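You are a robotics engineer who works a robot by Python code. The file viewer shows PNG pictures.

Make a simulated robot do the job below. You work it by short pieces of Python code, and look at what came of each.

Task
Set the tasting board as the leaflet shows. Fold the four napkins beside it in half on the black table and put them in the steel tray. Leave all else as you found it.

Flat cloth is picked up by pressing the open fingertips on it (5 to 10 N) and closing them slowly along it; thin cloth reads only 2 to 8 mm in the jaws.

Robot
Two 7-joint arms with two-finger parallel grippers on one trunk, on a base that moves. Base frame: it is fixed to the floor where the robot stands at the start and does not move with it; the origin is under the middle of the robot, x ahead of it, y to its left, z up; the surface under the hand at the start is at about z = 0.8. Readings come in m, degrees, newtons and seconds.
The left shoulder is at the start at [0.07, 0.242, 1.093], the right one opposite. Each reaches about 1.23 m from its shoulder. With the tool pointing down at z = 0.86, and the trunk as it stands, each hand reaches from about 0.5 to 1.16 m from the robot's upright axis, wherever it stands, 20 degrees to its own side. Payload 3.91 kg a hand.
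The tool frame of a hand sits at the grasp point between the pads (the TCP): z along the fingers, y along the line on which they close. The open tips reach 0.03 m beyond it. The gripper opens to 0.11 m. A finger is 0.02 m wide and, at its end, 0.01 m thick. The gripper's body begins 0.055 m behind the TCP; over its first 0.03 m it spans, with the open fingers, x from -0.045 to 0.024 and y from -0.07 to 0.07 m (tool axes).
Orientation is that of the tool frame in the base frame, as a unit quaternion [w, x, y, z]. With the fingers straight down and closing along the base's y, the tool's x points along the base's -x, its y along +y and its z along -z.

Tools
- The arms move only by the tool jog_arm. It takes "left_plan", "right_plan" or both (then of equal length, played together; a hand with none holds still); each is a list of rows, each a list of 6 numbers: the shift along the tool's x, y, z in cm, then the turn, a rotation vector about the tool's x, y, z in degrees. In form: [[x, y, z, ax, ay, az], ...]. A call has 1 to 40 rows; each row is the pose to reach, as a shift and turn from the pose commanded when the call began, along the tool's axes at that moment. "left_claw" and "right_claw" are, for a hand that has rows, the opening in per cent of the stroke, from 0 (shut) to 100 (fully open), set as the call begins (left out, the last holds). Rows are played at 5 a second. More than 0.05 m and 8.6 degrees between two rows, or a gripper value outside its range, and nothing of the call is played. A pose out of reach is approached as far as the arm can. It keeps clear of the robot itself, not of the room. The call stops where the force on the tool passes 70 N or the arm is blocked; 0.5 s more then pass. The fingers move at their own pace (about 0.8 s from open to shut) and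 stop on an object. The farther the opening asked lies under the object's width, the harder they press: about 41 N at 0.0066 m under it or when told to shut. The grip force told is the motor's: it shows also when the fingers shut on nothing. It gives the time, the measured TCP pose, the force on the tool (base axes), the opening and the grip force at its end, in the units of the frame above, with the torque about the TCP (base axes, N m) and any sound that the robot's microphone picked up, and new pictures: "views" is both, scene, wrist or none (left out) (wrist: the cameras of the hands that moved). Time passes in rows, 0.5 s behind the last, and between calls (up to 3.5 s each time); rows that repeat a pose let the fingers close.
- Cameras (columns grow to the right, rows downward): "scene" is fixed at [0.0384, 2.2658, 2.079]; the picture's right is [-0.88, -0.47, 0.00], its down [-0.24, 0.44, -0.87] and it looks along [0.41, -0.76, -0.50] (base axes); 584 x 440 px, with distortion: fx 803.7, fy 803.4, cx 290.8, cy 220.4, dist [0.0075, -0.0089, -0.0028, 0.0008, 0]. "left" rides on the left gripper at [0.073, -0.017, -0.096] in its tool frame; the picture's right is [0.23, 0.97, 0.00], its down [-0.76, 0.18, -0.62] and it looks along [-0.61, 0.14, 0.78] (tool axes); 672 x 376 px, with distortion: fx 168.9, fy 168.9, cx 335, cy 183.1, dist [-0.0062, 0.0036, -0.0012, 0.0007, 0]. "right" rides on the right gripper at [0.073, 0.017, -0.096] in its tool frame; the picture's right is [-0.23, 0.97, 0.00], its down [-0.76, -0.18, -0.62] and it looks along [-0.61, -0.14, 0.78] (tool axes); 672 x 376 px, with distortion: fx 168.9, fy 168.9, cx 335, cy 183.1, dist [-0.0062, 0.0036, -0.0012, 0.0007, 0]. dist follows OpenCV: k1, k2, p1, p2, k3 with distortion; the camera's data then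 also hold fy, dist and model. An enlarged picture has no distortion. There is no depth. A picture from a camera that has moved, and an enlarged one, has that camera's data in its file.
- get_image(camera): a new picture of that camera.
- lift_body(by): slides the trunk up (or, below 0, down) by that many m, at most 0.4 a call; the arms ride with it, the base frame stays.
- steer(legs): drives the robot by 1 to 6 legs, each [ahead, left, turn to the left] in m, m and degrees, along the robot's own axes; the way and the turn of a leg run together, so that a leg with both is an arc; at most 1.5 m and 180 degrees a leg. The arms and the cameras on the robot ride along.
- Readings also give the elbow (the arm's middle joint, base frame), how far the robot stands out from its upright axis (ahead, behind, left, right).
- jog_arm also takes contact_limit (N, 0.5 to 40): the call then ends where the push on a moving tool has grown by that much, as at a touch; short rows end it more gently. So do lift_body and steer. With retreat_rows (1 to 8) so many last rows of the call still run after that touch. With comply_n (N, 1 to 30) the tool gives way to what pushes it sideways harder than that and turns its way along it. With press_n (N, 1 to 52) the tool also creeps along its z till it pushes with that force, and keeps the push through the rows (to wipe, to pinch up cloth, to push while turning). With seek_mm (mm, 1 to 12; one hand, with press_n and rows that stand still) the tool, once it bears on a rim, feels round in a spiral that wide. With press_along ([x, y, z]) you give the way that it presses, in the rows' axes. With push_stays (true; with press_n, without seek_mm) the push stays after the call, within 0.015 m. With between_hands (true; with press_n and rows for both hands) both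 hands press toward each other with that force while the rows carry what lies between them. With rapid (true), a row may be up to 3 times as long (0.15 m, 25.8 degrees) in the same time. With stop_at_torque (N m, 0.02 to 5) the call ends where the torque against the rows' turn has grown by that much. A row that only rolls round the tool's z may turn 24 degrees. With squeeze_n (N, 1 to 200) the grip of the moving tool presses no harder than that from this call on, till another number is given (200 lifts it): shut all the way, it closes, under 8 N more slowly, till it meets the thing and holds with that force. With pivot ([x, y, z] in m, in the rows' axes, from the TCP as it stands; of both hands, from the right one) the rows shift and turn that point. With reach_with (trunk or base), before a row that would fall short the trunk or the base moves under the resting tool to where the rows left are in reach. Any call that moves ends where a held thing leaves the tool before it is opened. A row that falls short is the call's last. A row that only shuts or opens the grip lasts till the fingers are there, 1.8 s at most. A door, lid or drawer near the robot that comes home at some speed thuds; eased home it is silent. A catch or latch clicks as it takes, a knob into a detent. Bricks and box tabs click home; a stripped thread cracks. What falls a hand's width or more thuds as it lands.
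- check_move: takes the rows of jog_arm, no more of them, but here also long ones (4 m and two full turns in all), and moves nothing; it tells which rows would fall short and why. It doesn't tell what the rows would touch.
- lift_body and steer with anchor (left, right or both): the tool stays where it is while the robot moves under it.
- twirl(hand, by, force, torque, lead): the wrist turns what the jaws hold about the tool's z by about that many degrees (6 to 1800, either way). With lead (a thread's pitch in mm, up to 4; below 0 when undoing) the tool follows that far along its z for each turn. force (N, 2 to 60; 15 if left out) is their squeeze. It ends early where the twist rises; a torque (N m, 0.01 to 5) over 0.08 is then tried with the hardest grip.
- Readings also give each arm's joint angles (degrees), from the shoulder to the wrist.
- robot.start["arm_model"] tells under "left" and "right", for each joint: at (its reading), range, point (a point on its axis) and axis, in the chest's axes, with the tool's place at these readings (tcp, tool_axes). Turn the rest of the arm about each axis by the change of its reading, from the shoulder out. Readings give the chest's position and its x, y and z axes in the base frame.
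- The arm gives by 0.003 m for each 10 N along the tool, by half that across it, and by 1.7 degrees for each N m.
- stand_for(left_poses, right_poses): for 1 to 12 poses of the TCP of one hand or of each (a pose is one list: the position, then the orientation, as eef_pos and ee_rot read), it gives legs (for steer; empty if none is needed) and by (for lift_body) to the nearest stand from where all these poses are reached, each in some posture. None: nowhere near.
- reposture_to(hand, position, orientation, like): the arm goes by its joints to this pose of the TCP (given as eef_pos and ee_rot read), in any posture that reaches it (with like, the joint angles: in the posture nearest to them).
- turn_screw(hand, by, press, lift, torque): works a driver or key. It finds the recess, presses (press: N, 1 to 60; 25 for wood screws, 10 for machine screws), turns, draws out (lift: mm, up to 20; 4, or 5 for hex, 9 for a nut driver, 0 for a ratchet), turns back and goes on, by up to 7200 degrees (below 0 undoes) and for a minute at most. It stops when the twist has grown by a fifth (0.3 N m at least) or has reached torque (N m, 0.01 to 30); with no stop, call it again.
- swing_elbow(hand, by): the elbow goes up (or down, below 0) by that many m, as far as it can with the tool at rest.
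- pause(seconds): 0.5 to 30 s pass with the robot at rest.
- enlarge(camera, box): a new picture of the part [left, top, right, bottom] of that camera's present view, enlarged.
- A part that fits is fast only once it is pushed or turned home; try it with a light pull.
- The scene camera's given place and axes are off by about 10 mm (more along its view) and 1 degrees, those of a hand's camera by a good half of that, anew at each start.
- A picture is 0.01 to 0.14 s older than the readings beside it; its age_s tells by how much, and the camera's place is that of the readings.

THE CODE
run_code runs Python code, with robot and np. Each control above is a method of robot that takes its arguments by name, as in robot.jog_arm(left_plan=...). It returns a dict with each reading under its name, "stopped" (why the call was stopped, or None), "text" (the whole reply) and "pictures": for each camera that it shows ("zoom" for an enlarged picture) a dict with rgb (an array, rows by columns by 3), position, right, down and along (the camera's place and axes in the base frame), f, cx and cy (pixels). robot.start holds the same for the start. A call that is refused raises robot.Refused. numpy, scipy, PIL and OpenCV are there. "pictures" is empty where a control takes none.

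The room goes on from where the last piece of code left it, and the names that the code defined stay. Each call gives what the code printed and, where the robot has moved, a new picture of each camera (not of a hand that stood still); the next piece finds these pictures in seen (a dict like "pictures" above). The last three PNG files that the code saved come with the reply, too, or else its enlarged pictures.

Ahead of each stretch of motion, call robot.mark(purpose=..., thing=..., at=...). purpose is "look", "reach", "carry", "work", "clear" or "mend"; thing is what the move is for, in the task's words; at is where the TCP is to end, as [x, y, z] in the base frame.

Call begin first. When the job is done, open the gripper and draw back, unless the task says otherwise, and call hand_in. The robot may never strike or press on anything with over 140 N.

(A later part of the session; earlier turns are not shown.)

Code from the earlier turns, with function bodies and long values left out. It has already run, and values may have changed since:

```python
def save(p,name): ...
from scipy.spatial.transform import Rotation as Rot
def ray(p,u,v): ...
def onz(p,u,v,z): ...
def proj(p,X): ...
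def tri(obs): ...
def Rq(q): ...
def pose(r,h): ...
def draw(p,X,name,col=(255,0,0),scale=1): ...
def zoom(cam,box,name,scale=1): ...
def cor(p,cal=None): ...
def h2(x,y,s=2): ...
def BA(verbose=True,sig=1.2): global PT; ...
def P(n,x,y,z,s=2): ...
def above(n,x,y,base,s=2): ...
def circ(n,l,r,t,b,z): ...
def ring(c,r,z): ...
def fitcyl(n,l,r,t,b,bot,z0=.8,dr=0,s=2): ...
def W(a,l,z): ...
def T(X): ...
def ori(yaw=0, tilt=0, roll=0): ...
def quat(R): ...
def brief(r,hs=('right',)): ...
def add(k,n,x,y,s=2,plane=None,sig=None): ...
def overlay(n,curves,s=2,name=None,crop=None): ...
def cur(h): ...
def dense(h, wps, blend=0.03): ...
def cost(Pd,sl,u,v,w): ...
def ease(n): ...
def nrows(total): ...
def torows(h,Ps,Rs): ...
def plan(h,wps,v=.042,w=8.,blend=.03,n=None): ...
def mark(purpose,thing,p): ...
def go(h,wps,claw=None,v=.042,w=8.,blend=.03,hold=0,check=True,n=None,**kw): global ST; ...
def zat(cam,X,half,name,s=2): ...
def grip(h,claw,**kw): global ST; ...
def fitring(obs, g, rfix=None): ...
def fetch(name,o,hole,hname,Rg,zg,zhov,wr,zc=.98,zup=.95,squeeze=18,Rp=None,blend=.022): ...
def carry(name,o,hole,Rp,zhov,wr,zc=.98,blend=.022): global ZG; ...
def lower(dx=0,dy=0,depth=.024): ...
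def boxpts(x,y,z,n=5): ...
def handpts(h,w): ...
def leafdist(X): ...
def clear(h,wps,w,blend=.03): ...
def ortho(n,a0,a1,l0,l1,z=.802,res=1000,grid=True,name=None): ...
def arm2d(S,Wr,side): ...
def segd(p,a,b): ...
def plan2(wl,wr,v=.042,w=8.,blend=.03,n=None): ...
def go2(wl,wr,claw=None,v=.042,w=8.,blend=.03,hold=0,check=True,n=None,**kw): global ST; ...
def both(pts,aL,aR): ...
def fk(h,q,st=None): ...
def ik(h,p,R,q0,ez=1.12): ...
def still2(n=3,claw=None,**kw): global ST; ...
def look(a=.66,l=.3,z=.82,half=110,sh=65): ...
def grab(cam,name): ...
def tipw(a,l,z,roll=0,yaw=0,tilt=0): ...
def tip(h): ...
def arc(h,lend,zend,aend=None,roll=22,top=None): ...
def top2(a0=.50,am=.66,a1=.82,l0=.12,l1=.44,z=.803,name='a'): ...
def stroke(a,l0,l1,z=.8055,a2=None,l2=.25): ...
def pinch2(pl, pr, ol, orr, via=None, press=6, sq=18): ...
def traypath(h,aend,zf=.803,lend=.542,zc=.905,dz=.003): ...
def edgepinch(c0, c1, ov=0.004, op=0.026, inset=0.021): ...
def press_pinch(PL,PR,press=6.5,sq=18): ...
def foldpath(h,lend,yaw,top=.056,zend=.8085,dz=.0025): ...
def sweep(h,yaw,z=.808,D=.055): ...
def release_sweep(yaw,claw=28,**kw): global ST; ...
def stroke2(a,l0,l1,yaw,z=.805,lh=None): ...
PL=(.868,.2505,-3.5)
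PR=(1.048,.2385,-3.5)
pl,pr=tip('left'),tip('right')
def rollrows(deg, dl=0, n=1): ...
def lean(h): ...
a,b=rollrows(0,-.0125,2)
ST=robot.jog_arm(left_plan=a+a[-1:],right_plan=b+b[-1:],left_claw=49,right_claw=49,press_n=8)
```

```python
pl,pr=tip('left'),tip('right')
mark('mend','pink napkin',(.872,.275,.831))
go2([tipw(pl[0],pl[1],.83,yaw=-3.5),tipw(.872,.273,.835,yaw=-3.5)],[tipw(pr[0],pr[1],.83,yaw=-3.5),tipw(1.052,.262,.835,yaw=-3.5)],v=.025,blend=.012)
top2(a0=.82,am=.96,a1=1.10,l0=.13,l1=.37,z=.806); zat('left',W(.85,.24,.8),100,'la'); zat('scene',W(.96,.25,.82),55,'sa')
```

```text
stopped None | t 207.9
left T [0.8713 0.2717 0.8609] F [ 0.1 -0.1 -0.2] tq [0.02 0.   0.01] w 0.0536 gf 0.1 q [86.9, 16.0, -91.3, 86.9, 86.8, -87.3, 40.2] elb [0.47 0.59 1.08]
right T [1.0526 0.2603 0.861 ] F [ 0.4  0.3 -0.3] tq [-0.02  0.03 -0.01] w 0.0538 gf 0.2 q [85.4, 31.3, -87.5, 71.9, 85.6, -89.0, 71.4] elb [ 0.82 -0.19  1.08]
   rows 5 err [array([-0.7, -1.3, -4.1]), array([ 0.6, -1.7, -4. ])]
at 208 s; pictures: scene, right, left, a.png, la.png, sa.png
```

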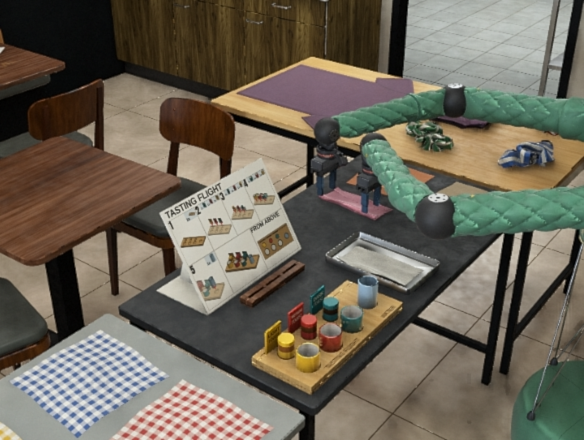

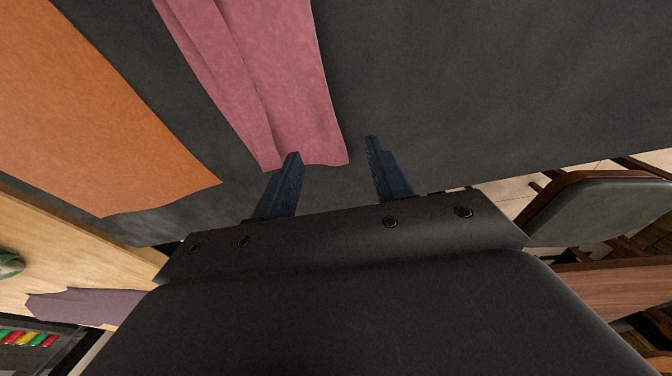

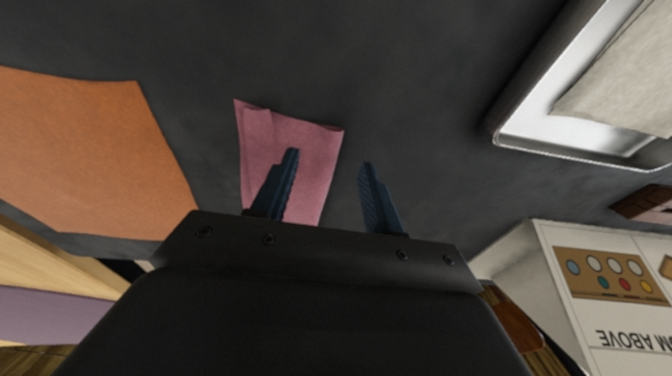

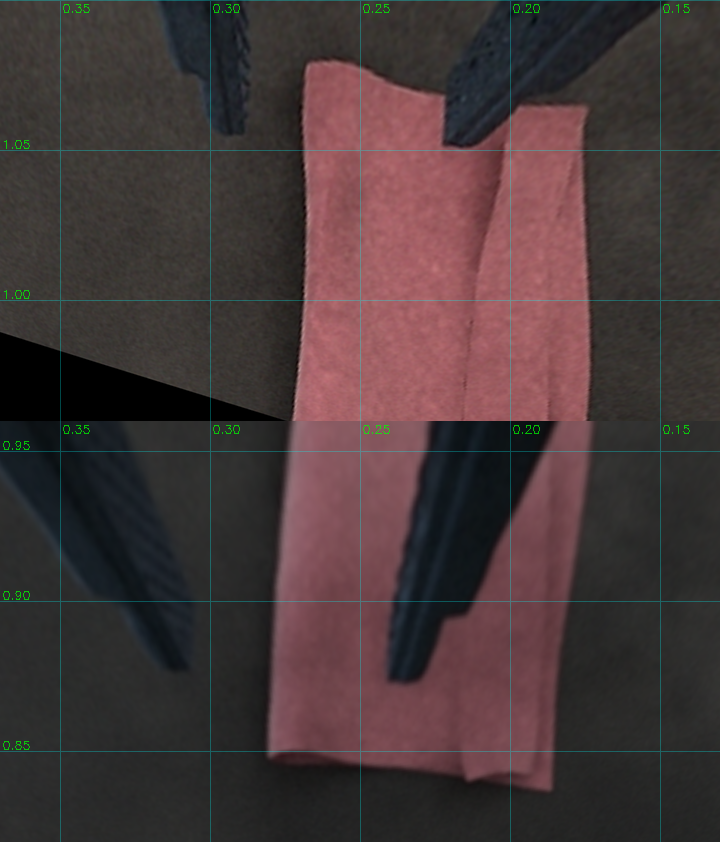

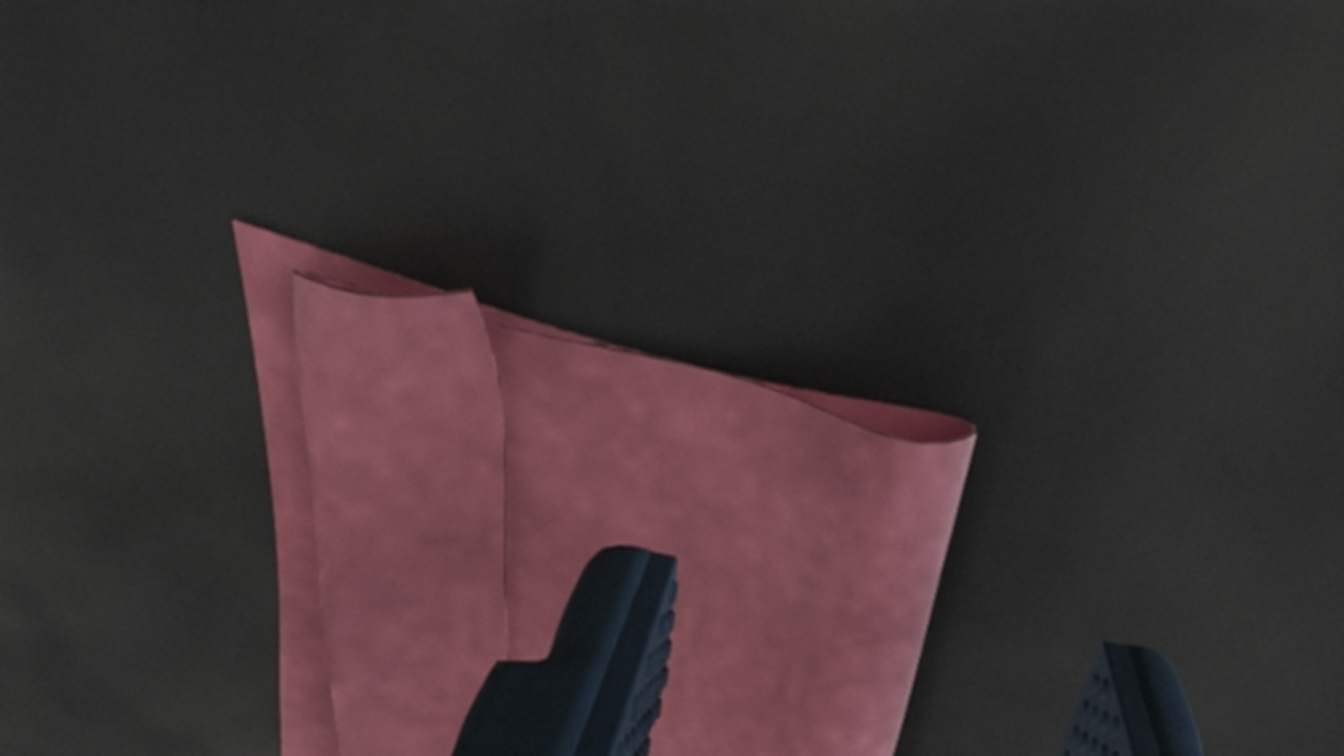

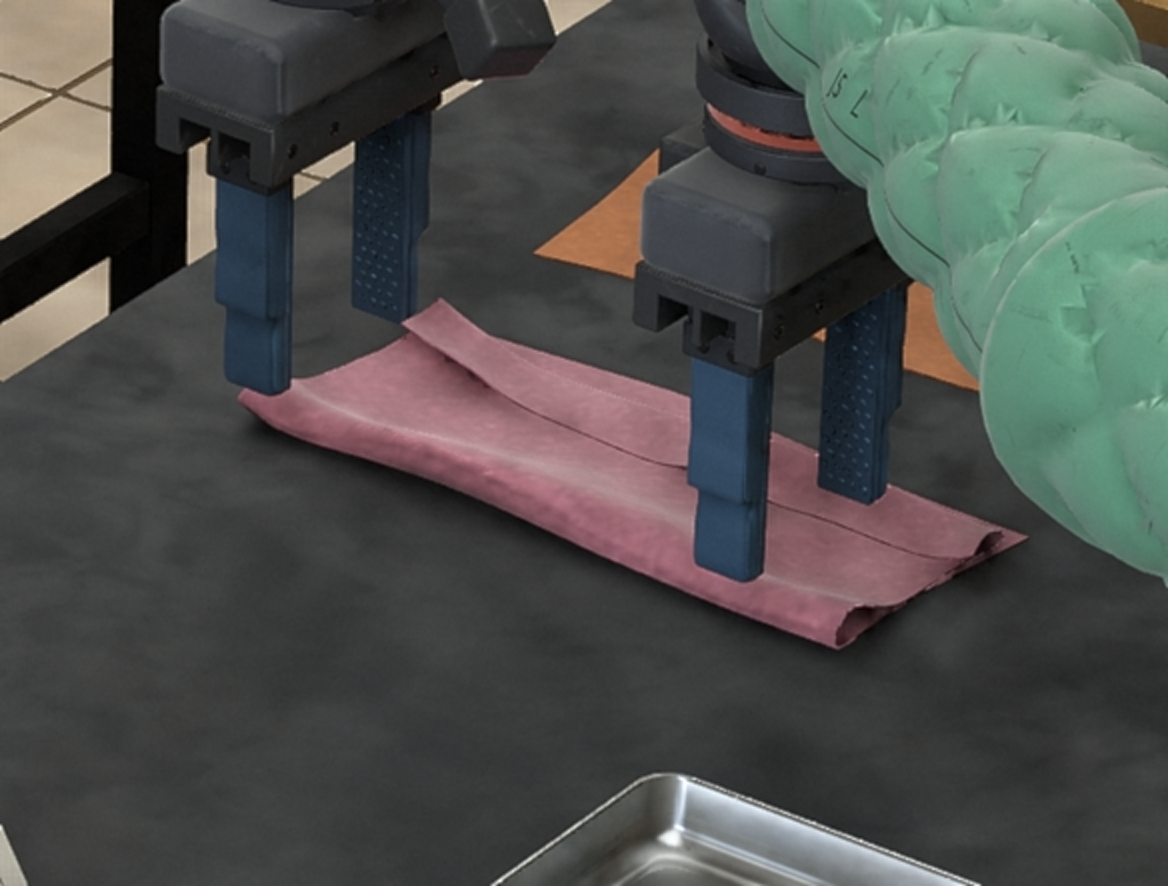

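```python
pinch2((.872,.2675,-3.7),(1.05,.2555,-3.7),.049,.049,press=6.5,sq=18)
top2(a0=.82,am=.96,a1=1.10,l0=.13,l1=.37,z=.803)
pl,pr=tip('left'),tip('right')
mark('work','pink napkin',(pl[0],pl[1],.94))
go2([tipw(pl[0],pl[1]-.005,.86,yaw=-3.7),tipw(pl[0],pl[1]-.015,.912,yaw=-3.7)],[tipw(pr[0],pr[1]-.005,.86,yaw=-3.7),tipw(pr[0],pr[1]-.015,.912,yaw=-3.7)],v=.025)
zat('left',W(.86,.25,.84),110,'la'); zat('scene',W(.96,.25,.85),55,'sa')
```

```text
stopped None | t 209.0
left T [0.872  0.2673 0.8352] F [ 0.3 -0.3 -0.3] tq [0.04 0.02 0.01] w 0.0488 gf 0.0 q [85.4, 15.5, -91.9, 86.4, 85.5, -86.3, 40.3] elb [0.48 0.58 1.07]
right T [1.0499 0.2555 0.8347] F [ 0.2  0.  -0.1] tq [0.   0.03 0.  ] w 0.0488 gf 0.1 q [84.4, 32.1, -88.6, 72.8, 85.6, -86.5, 72.1] elb [ 0.82 -0.2   1.07]
   rows 3 err [array([-0. , -0.2,  0.2]), array([-0.1,  0. , -0.3])]
stopped None | t 209.9
left T [0.8725 0.268  0.8313] F [0.9 0.8 6.6] tq [-0.13  0.06  0.01] w 0.0486 gf 0.1 q [85.0, 15.5, -91.9, 86.0, 85.3, -86.0, 40.0] elb [0.48 0.58 1.06]
right T [1.0498 0.2556 0.8312] F [-0.1 -0.3  7.1] tq [-0.24  0.02 -0.01] w 0.0488 gf 0.3 q [84.1, 31.9, -88.7, 72.4, 85.3, -86.4, 72.0] elb [ 0.82 -0.2   1.06]
stopped None | t 213.8
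left T [0.8724 0.2688 0.8317] F [0.4 3.6 7.7] tq [ 0.1   0.06 -0.01] w 0.002 gf 16.8 q [85.2, 15.3, -92.0, 86.1, 84.7, -86.5, 40.2] elb [0.48 0.58 1.06]
right T [1.0498 0.2571 0.8355] F [0.  4.1 5.5] tq [ 0.12 -0.05  0.02] w 0.002 gf 17.3 q [84.0, 32.0, -88.0, 72.6, 85.3, -86.3, 71.8] elb [ 0.82 -0.2   1.06]
stopped None | t 215.8
left T [0.8718 0.2532 0.9388] F [ 0.4  0.1 -0.4] tq [0.01 0.02 0.01] w 0.002 gf 17.4 q [90.5, 14.9, -87.6, 87.4, 89.9, -91.9, 41.1] elb [0.48 0.58 1.12]
right T [1.0502 0.2411 0.9389] F [ 0.1  0.  -0.4] tq [0.   0.01 0.  ] w 0.0018 gf 17.1 q [89.6, 33.6, -85.9, 74.7, 88.2, -93.6, 72.3] elb [ 0.82 -0.21  1.11]
   rows 6 err [array([-0.6, -0.8, -3.2]), array([ 0.4, -1.3, -3.1])]
at 218 s; pictures: scene, right, left, a.png, la.png, sa.png
```

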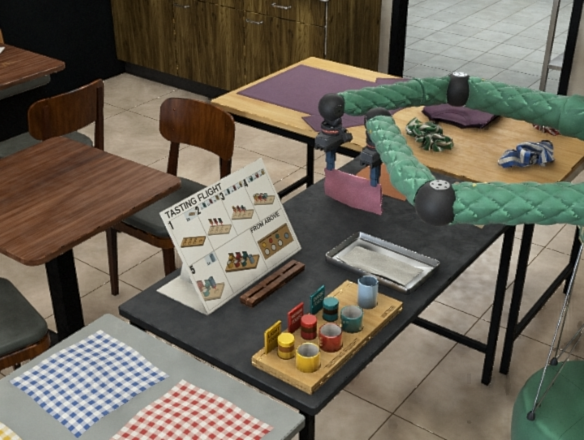

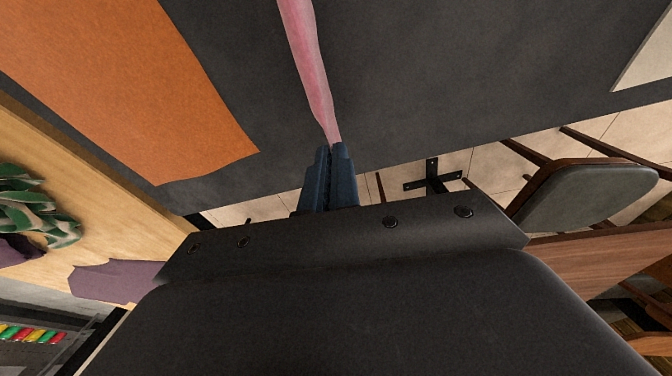

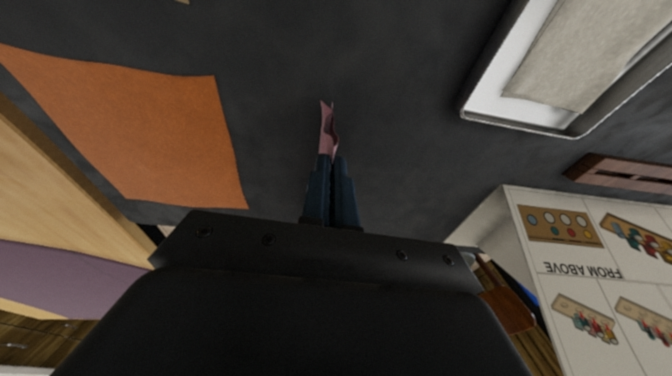

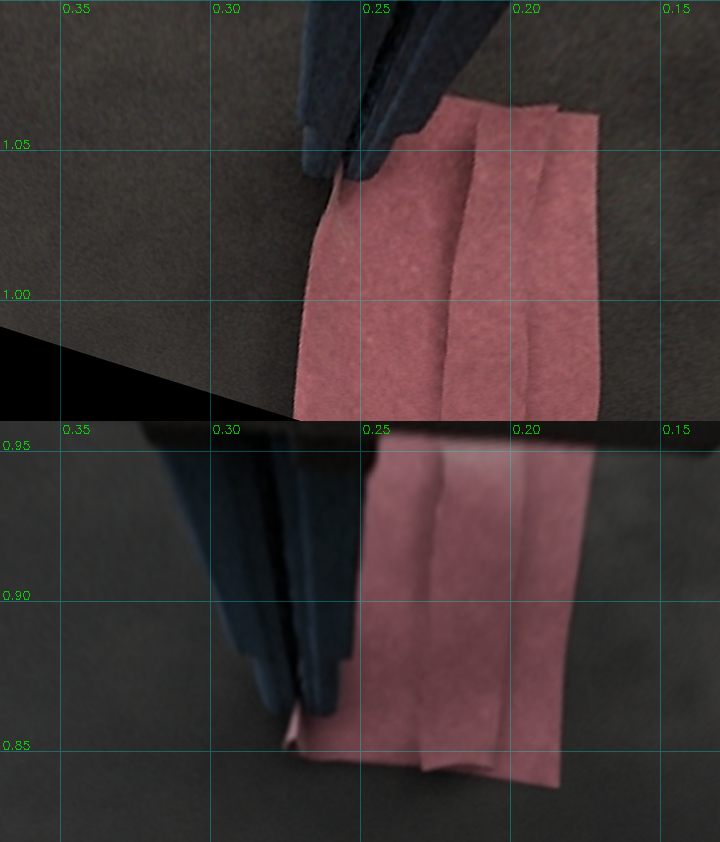

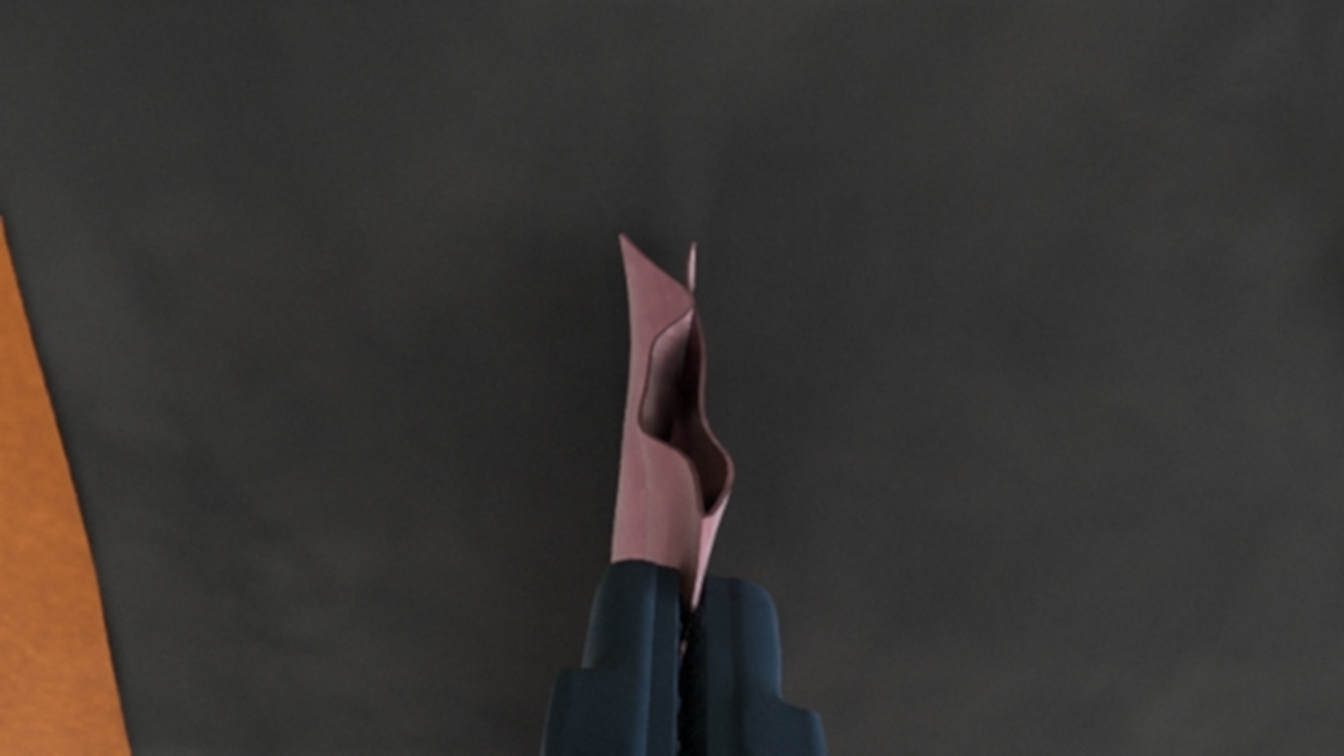

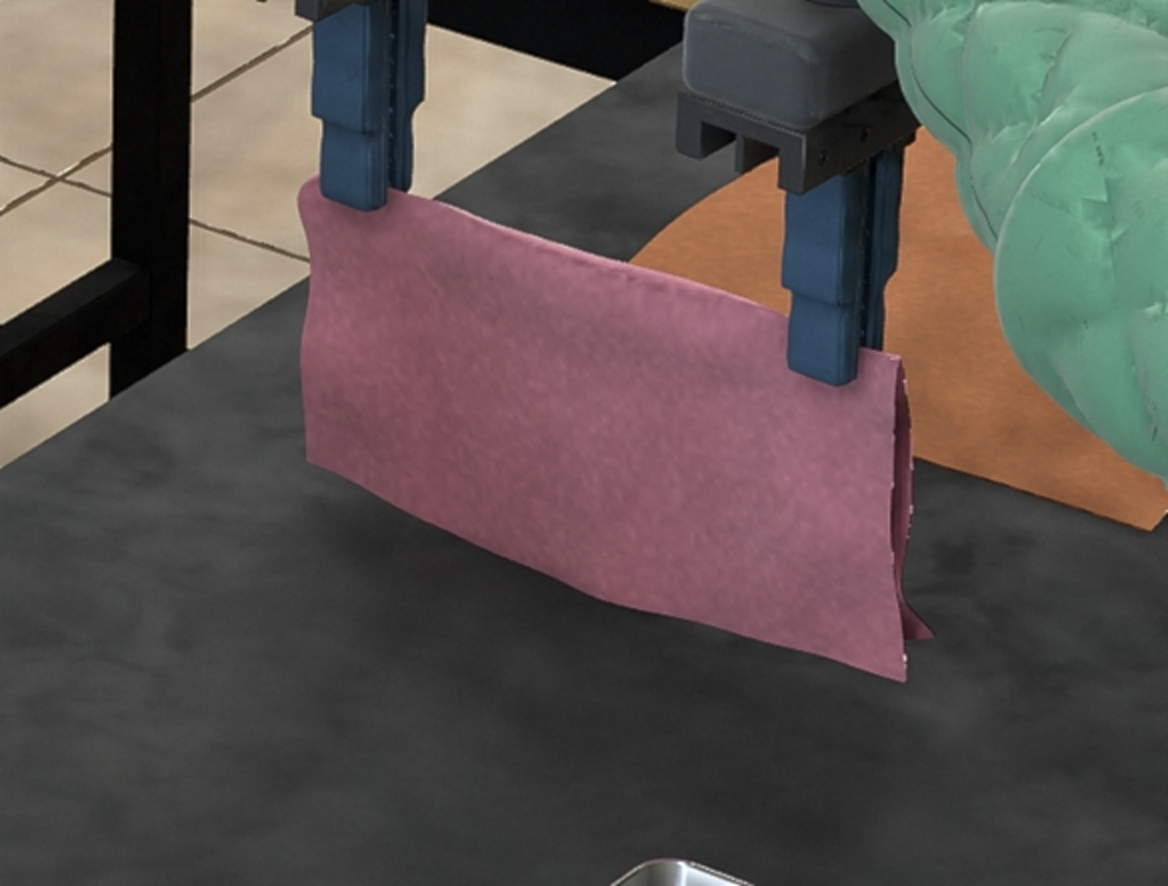

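```python
def laypath(h,yaw,D=.112,dz=0):
    p=tip(h); k=-np.tan(np.radians(yaw))
    pts=[(.022,.897,-6),(.055,.880,-11),(.088,.850,-16),(D,.820,-18)]
    return [tipw(p[0]+k*d,p[1]+d,z+dz,r,yaw=yaw) for d,z,r in pts]
mark('work','pink napkin',(.879,.372,.85))
go2(laypath('left',-3.7),laypath('right',-3.7),v=.02,blend=.02)
pl,pr=tip('left'),tip('right')
mark('clear','pink napkin',(pl[0],pl[1]+.006,.87))
go2([tipw(pl[0],pl[1]+.004,.826,-16,-3.7),tipw(pl[0],pl[1]+.006,.842,0,-3.7)],[tipw(pr[0],pr[1]+.004,.826,-16,-3.7),tipw(pr[0],pr[1]+.006,.842,0,-3.7)],claw=29,n=4,blend=.005)
top2(a0=.82,am=.96,a1=1.11,l0=.22,l1=.44,z=.804); zat('left',W(.86,.33,.8),110,'la'); zat('scene',W(.96,.32,.82),55,'sa')
```

```text
stopped None | t 220.6
left T [0.879  0.3748 0.8487] F [ 0.5 -0.  -0.2] tq [ 0.02  0.07 -0.01] w 0.002 gf 17.5 q [80.5, 23.8, -82.8, 81.0, 96.4, -83.9, 24.7] elb [0.42 0.64 1.03]
right T [1.0569 0.3639 0.8484] F [-0.  -0.4 -0.4] tq [0.04 0.   0.  ] w 0.0018 gf 16.8 q [87.6, 12.0, -93.9, 47.7, 83.2, -100.9, 66.4] elb [ 0.79 -0.01  1.08]
   rows 10 err [array([-0.6,  0.6,  0.2]), array([-0.9,  1.7, -0.1])]
stopped None | t 222.5
left T [0.8794 0.3713 0.872 ] F [ 0.3 -0.2 -0.1] tq [0.03 0.02 0.01] w 0.032 gf 0.0 q [86.8, 21.5, -89.5, 84.1, 86.6, -88.7, 31.6] elb [0.44 0.62 1.08]
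right T [1.0574 0.3602 0.8717] F [-0.1  0.2 -0.3] tq [-0.03 -0.01 -0.01] w 0.0318 gf 0.0 q [86.5, 20.3, -87.5, 58.9, 86.4, -89.1, 69.5] elb [ 0.81 -0.09  1.08]
   rows 4 err [array([ 1. , -0.3,  0. ]), array([ 0.8, -0.4, -0.3])]
at 223 s; pictures: scene, right, left, a.png, la.png, sa.png
```

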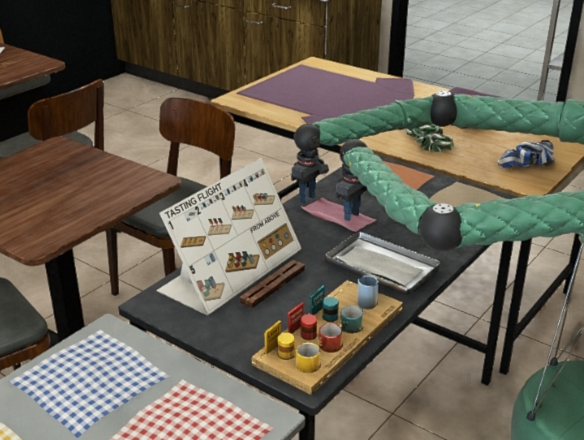

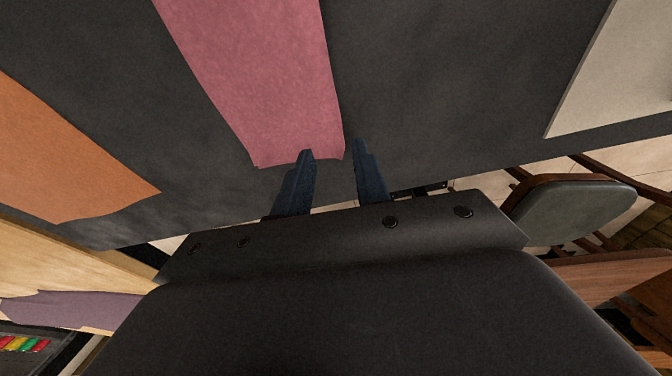

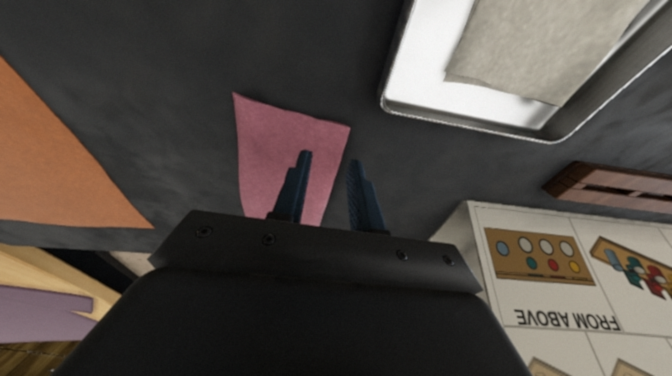

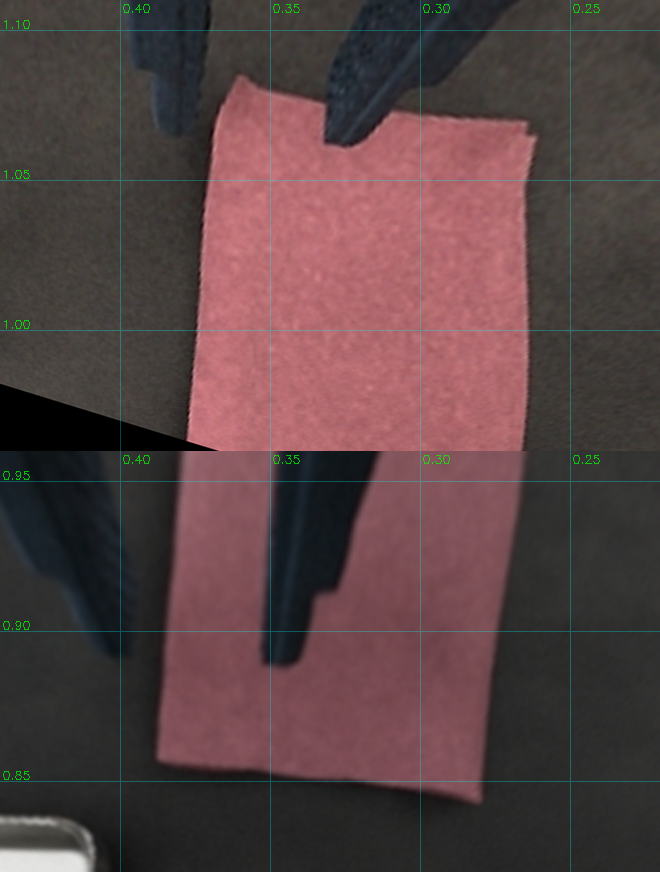

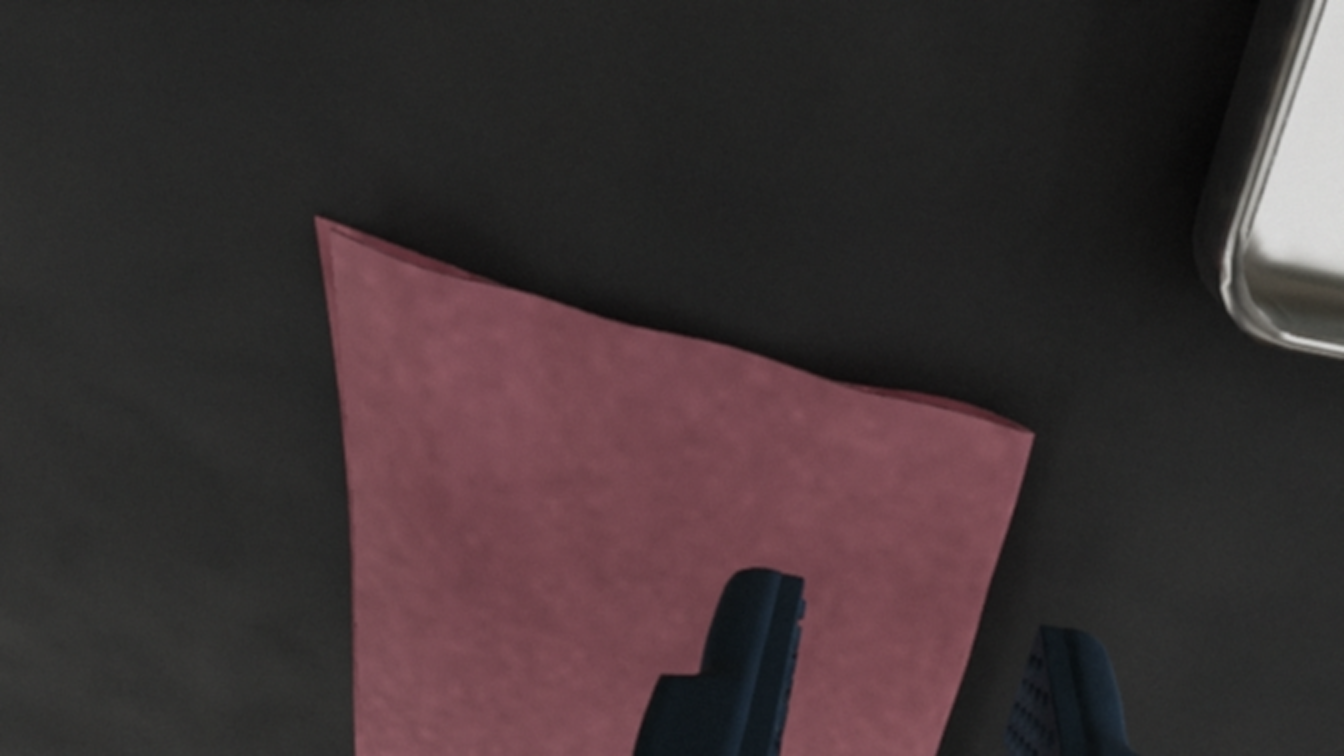

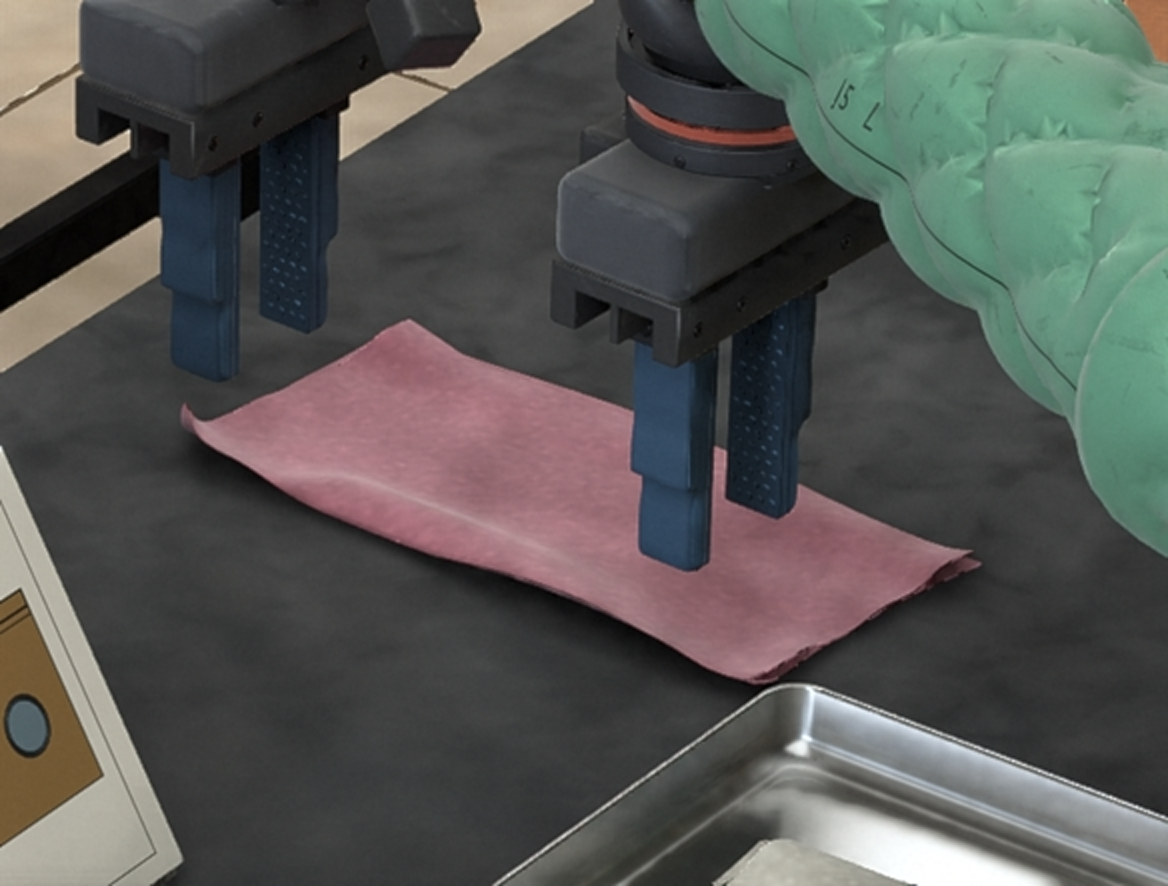

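```python
mark('reach','pink napkin',(.88,.378,.831))
pinch2((.880,.378,-4.5),(1.053,.3625,-4.5),.032,.032,press=6.5,sq=18)
def topath(h,aend,yaw,zf=.806,lend=.540,dz=.003,lfly=.365):
    p=tip(h); l0=p[1]
    pts=[(p[0],l0,.85,0,yaw),(p[0]+(aend-p[0])*.15,l0+(lfly-l0)*.15,.915,0,yaw*.8),(aend,lfly,.915,-3,0),(aend,.41,.906,-8,0),(aend,lend-.07,zf+.092,-12,0),(aend,lend-.025,zf+.06,-17,0),(aend,lend,zf+.018,-20,0)]
    return [tipw(a,l,z+dz,r,y) for a,l,z,r,y in pts]
if min(ST['left_grip_width'],ST['right_grip_width'])>.0012:
    pl,pr=tip('left'),tip('right'); sep=np.linalg.norm((pr-pl)[:2])
    mark('carry','pink napkin',(.602,.55,.853))
    go2(topath('left',.602,-4.5),topath('right',.602+sep,-4.5),v=.028,blend=.025)
    top2(a0=.52,am=.70,a1=.86,l0=.38,l1=.62,z=.806)
zat('scene',W(.69,.5,.82),60,'sa'); zat('left',W(.58,.5,.8),110,'la')
```

```text
stopped None | t 223.8
left T [0.8794 0.3784 0.8343] F [ 0.4 -0.1  0.1] tq [0.03 0.04 0.01] w 0.032 gf 0.0 q [84.5, 21.7, -90.1, 83.3, 84.7, -86.9, 30.2] elb [0.44 0.62 1.06]
right T [1.053  0.3625 0.8354] F [ 0.3  0.2 -0.1] tq [-0.03  0.03 -0.01] w 0.0318 gf 0.1 q [84.3, 20.2, -87.5, 59.3, 84.7, -87.0, 71.1] elb [ 0.81 -0.09  1.06]
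   rows 4 err [array([-0.6,  0.4, -0.7]), array([-0. ,  0. ,  0.4])]
stopped None | t 224.7
left T [0.8792 0.3786 0.8314] F [ 2.2 -0.5  7.1] tq [-0.15  0.06  0.05] w 0.032 gf 0.4 q [84.1, 21.6, -90.0, 83.0, 84.5, -86.7, 30.1] elb [0.44 0.62 1.06]
right T [1.0532 0.3623 0.8312] F [0.  1.2 6.4] tq [-0.19  0.02  0.  ] w 0.0318 gf 0.0 q [83.9, 20.0, -87.5, 58.8, 84.4, -86.7, 70.9] elb [ 0.81 -0.08  1.06]
stopped None | t 228.0
left T [0.8798 0.3788 0.835 ] F [4.6 0.9 9.6] tq [ 0.02  0.04 -0.01] w 0.005 gf 29.2 q [84.3, 21.6, -89.8, 83.1, 84.3, -86.8, 29.8] elb [0.44 0.62 1.06]
right T [1.0531 0.363  0.8346] F [ 2.   1.6 10.3] tq [-0.08 -0.04  0.01] w 0.0042 gf 16.9 q [84.0, 20.1, -87.2, 59.1, 84.1, -86.6, 71.1] elb [ 0.81 -0.09  1.06]
stopped None | t 233.0
left T [0.6009 0.5507 0.8519] F [ 2.2 -0.4 -0.4] tq [0.03 0.   0.  ] w 0.0016 gf 15.5 q [77.3, 58.7, -82.0, 110.4, 100.8, -81.8, 22.4] elb [0.12 0.77 1.05]
right T [0.775  0.5502 0.851 ] F [-1.4 -0.4 -0.6] tq [ 0.06  0.07 -0.04] w 0.002 gf 15.7 q [86.6, -2.1, -93.2, 60.2, 88.3, -105.2, 89.9] elb [0.73 0.11 1.08]
   rows 22 err [array([-1.1,  0.5, -3.3]), array([-1. , -0. , -4.2])]
at 233 s; pictures: scene, right, left, a.png, sa.png, la.png
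```

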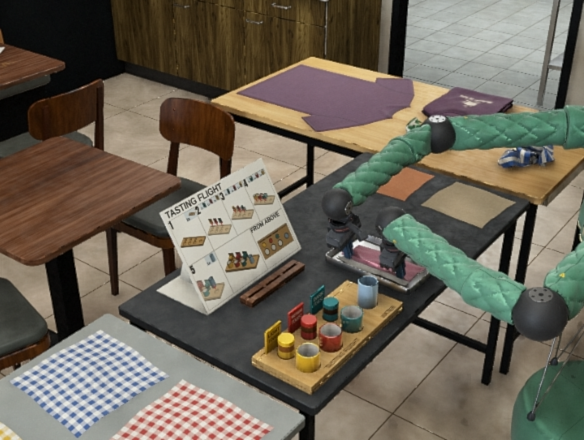

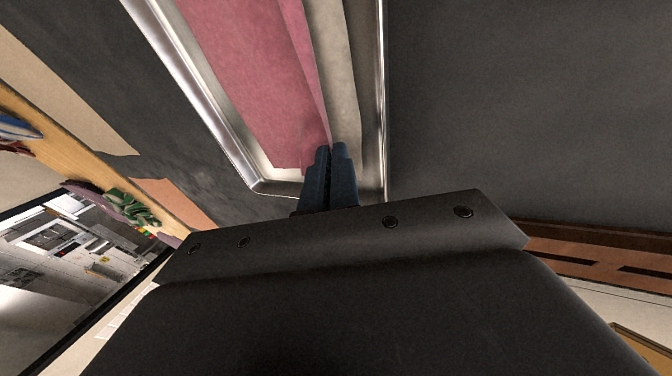

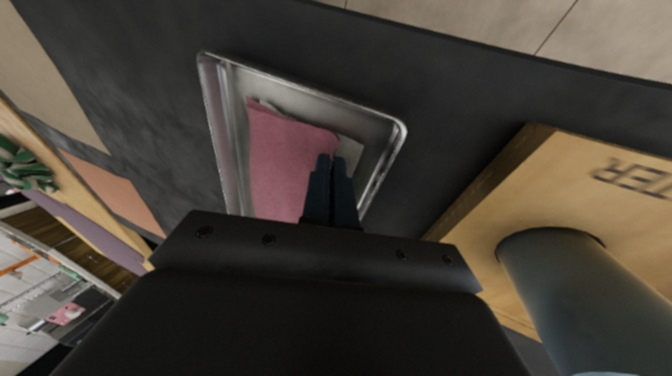

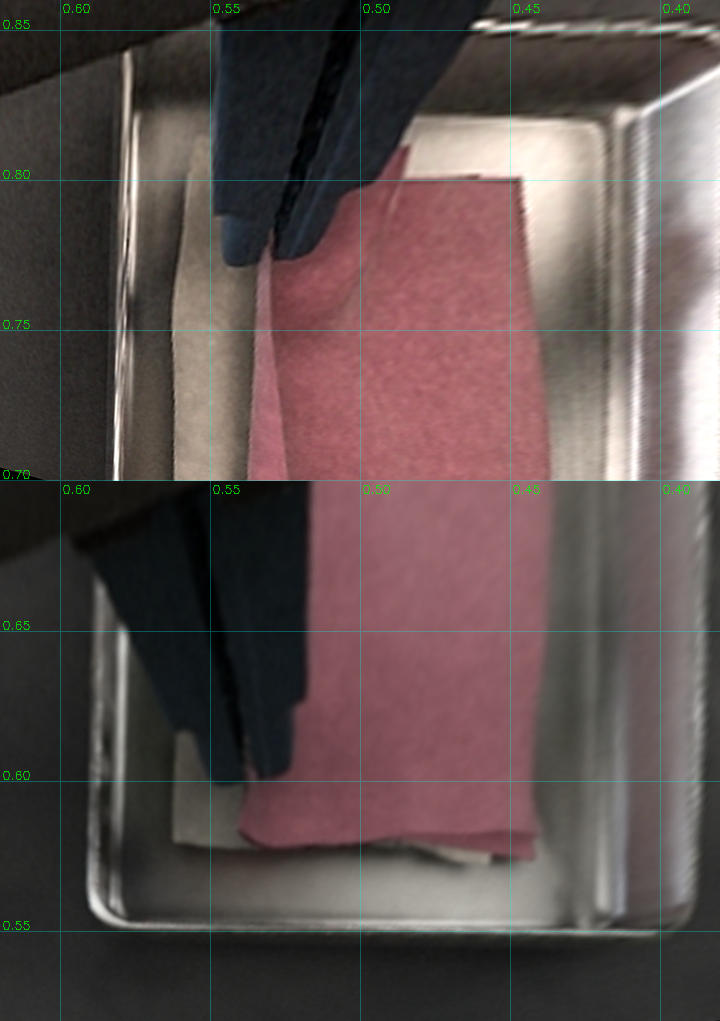

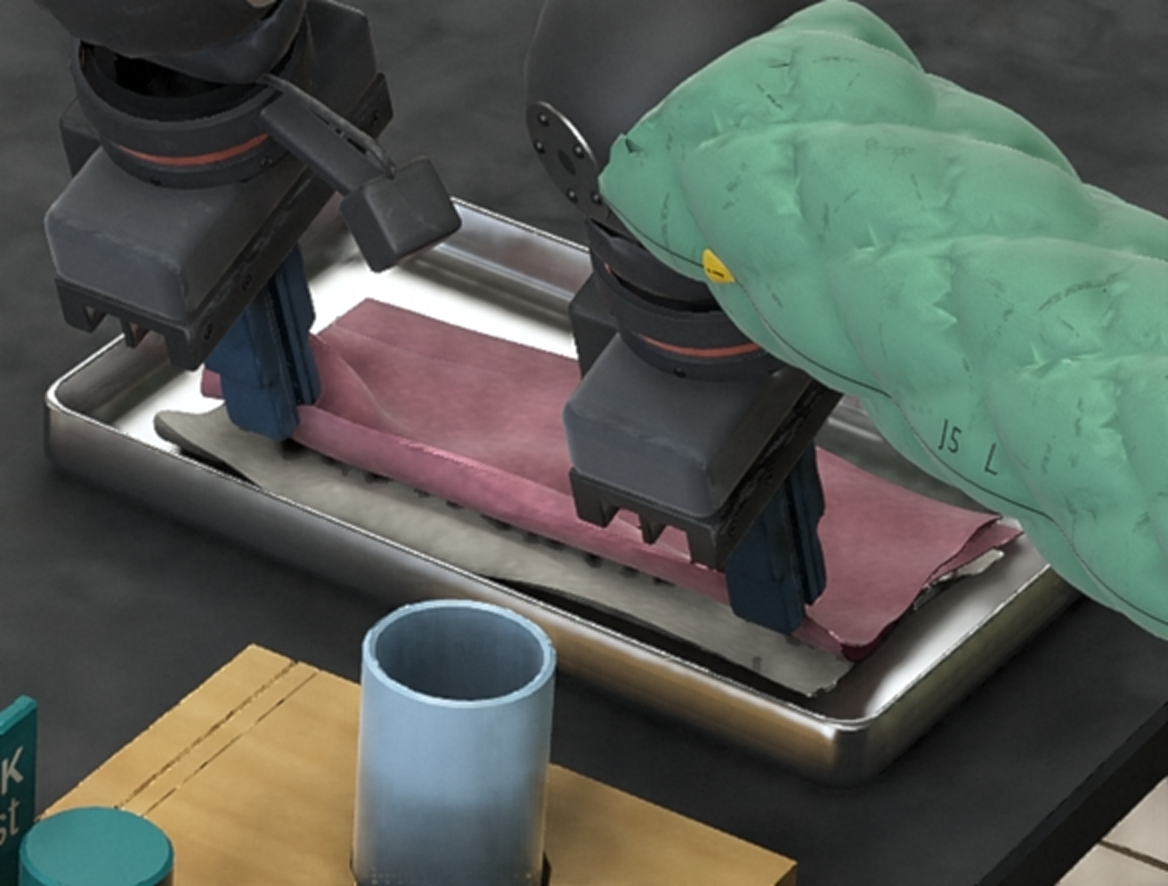

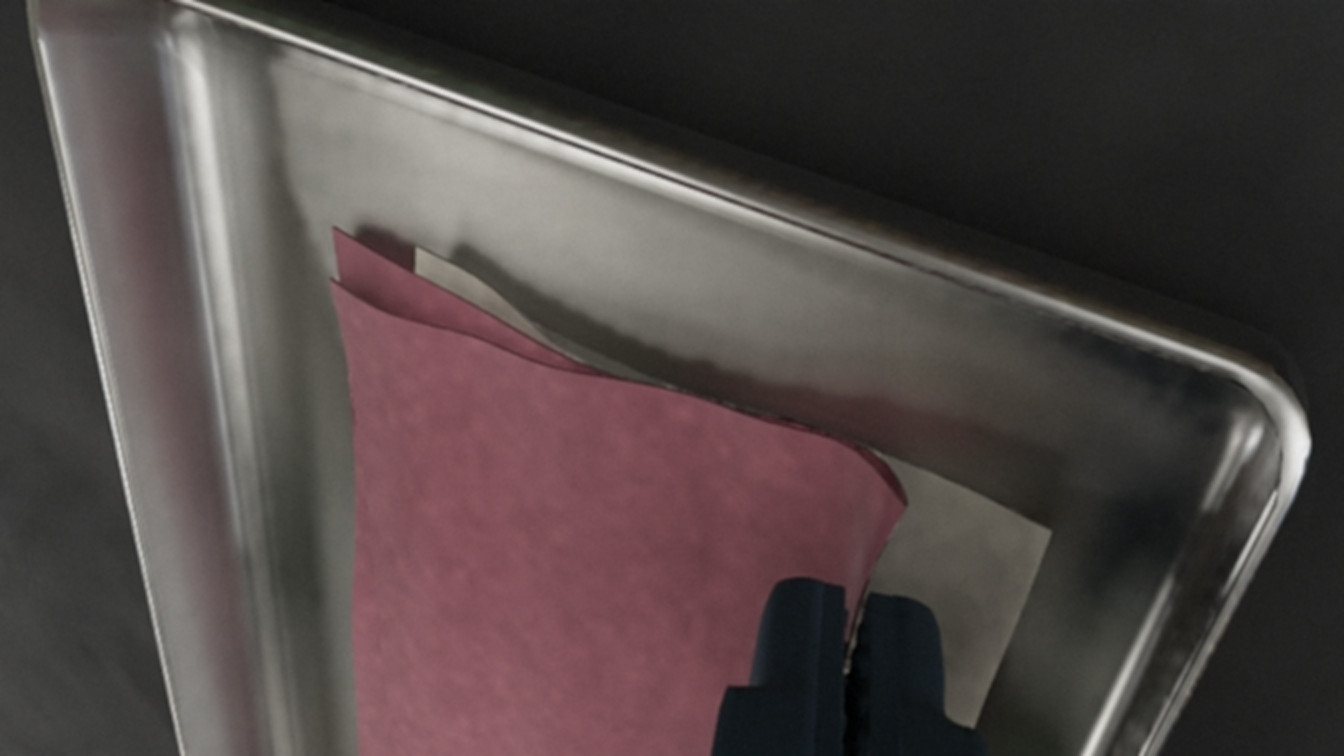

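```python
def release_tray(name,dl=.007):
    pl,pr=tip('left'),tip('right')
    if dl: go2([tipw(pl[0]+.001,pl[1]+dl,pl[2],-20)],[tipw(pr[0]-.001,pr[1]+dl,pr[2],-20)],n=1,check=False)
    pl,pr=tip('left'),tip('right')
    mark('clear',name,(pl[0],.55,.90))
    go2([tipw(pl[0],pl[1]+.002,pl[2]+.006,-20),tipw(pl[0],pl[1],.875,-12)],[tipw(pr[0],pr[1]+.002,pr[2]+.006,-20),tipw(pr[0],pr[1],.875,-12)],claw=24,v=.018,blend=.01,n=5)
release_tray('pink napkin')
def approach(PL,PR,claw=40):
    wl=[tipw(PL[0],PL[1]+.05,.875,yaw=PL[2]),tipw(*PL[:2],.85,yaw=PL[2]),tipw(*PL[:2],.812,yaw=PL[2])]
    wr=[tipw(PR[0],PR[1]+.05,.875,yaw=PR[2]),tipw(*PR[:2],.85,yaw=PR[2]),tipw(*PR[:2],.812,yaw=PR[2])]
    go2(wl,wr,blend=.025,claw=claw)
PL=(.572,.005,-5); PR=(.754,-.012,-5)
mark('reach','tan napkin',(PL[0],PL[1],.831))
approach(PL,PR)
top2(a0=.51,am=.66,a1=.81,l0=-.16,l1=.16,z=.8012); zat('scene',W(.69,.5,.82),55,'sa')
```

```text
stopped None | t 234.4
left T [0.6012 0.5578 0.8521] F [ 1.  -0.2 -0.2] tq [0.03 0.03 0.  ] w 0.0016 gf 15.7 q [77.2, 59.0, -81.8, 110.0, 100.6, -81.7, 21.7] elb [0.12 0.78 1.05]
right T [0.7743 0.556  0.8497] F [-0.4 -0.3 -0.5] tq [ 0.04  0.03 -0.03] w 0.002 gf 16.0 q [86.6, -3.1, -93.3, 58.8, 88.1, -105.6, 89.4] elb [0.72 0.12 1.08]
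   rows 1 err [array([-0.5,  0.1,  0.2]), array([ 0.4, -1.2, -1.3])]
stopped None | t 236.6
left T [0.6024 0.5534 0.9044] F [ 0.3 -0.1 -0.2] tq [0.   0.03 0.  ] w 0.0268 gf 0.0 q [82.5, 58.1, -82.2, 112.7, 97.0, -87.3, 26.9] elb [0.13 0.78 1.08]
right T [0.7747 0.5516 0.9049] F [ 0.3 -0.5 -0.6] tq [ 0.05  0.02 -0.01] w 0.026 gf 0.2 q [89.3, 1.4, -90.3, 66.2, 89.5, -100.7, 92.2] elb [0.75 0.08 1.11]
   rows 5 err [array([ 1.2, -0.5,  0.1]), array([ 0.3, -0.1,  0.6])]
stopped None | t 240.9
left T [0.5738 0.0052 0.8427] F [ 0.6 -0.2 -0.3] tq [0.04 0.06 0.01] w 0.0436 gf 0.1 q [82.9, 5.8, -93.5, 122.6, 81.3, -90.1, 84.6] elb [0.52 0.5  1.04]
right T [ 0.7549 -0.0107  0.8425] F [ 0.3  0.1 -0.4] tq [-0.01  0.03  0.  ] w 0.044 gf 0.1 q [80.4, 67.3, -88.3, 130.4, 82.0, -87.1, 95.5] elb [ 0.71 -0.51  1.07]
   rows 16 err [array([1.8, 0.2, 0.7]), array([0.9, 1.3, 0.5])]
at 241 s; pictures: scene, right, left, a.png, sa.png
```

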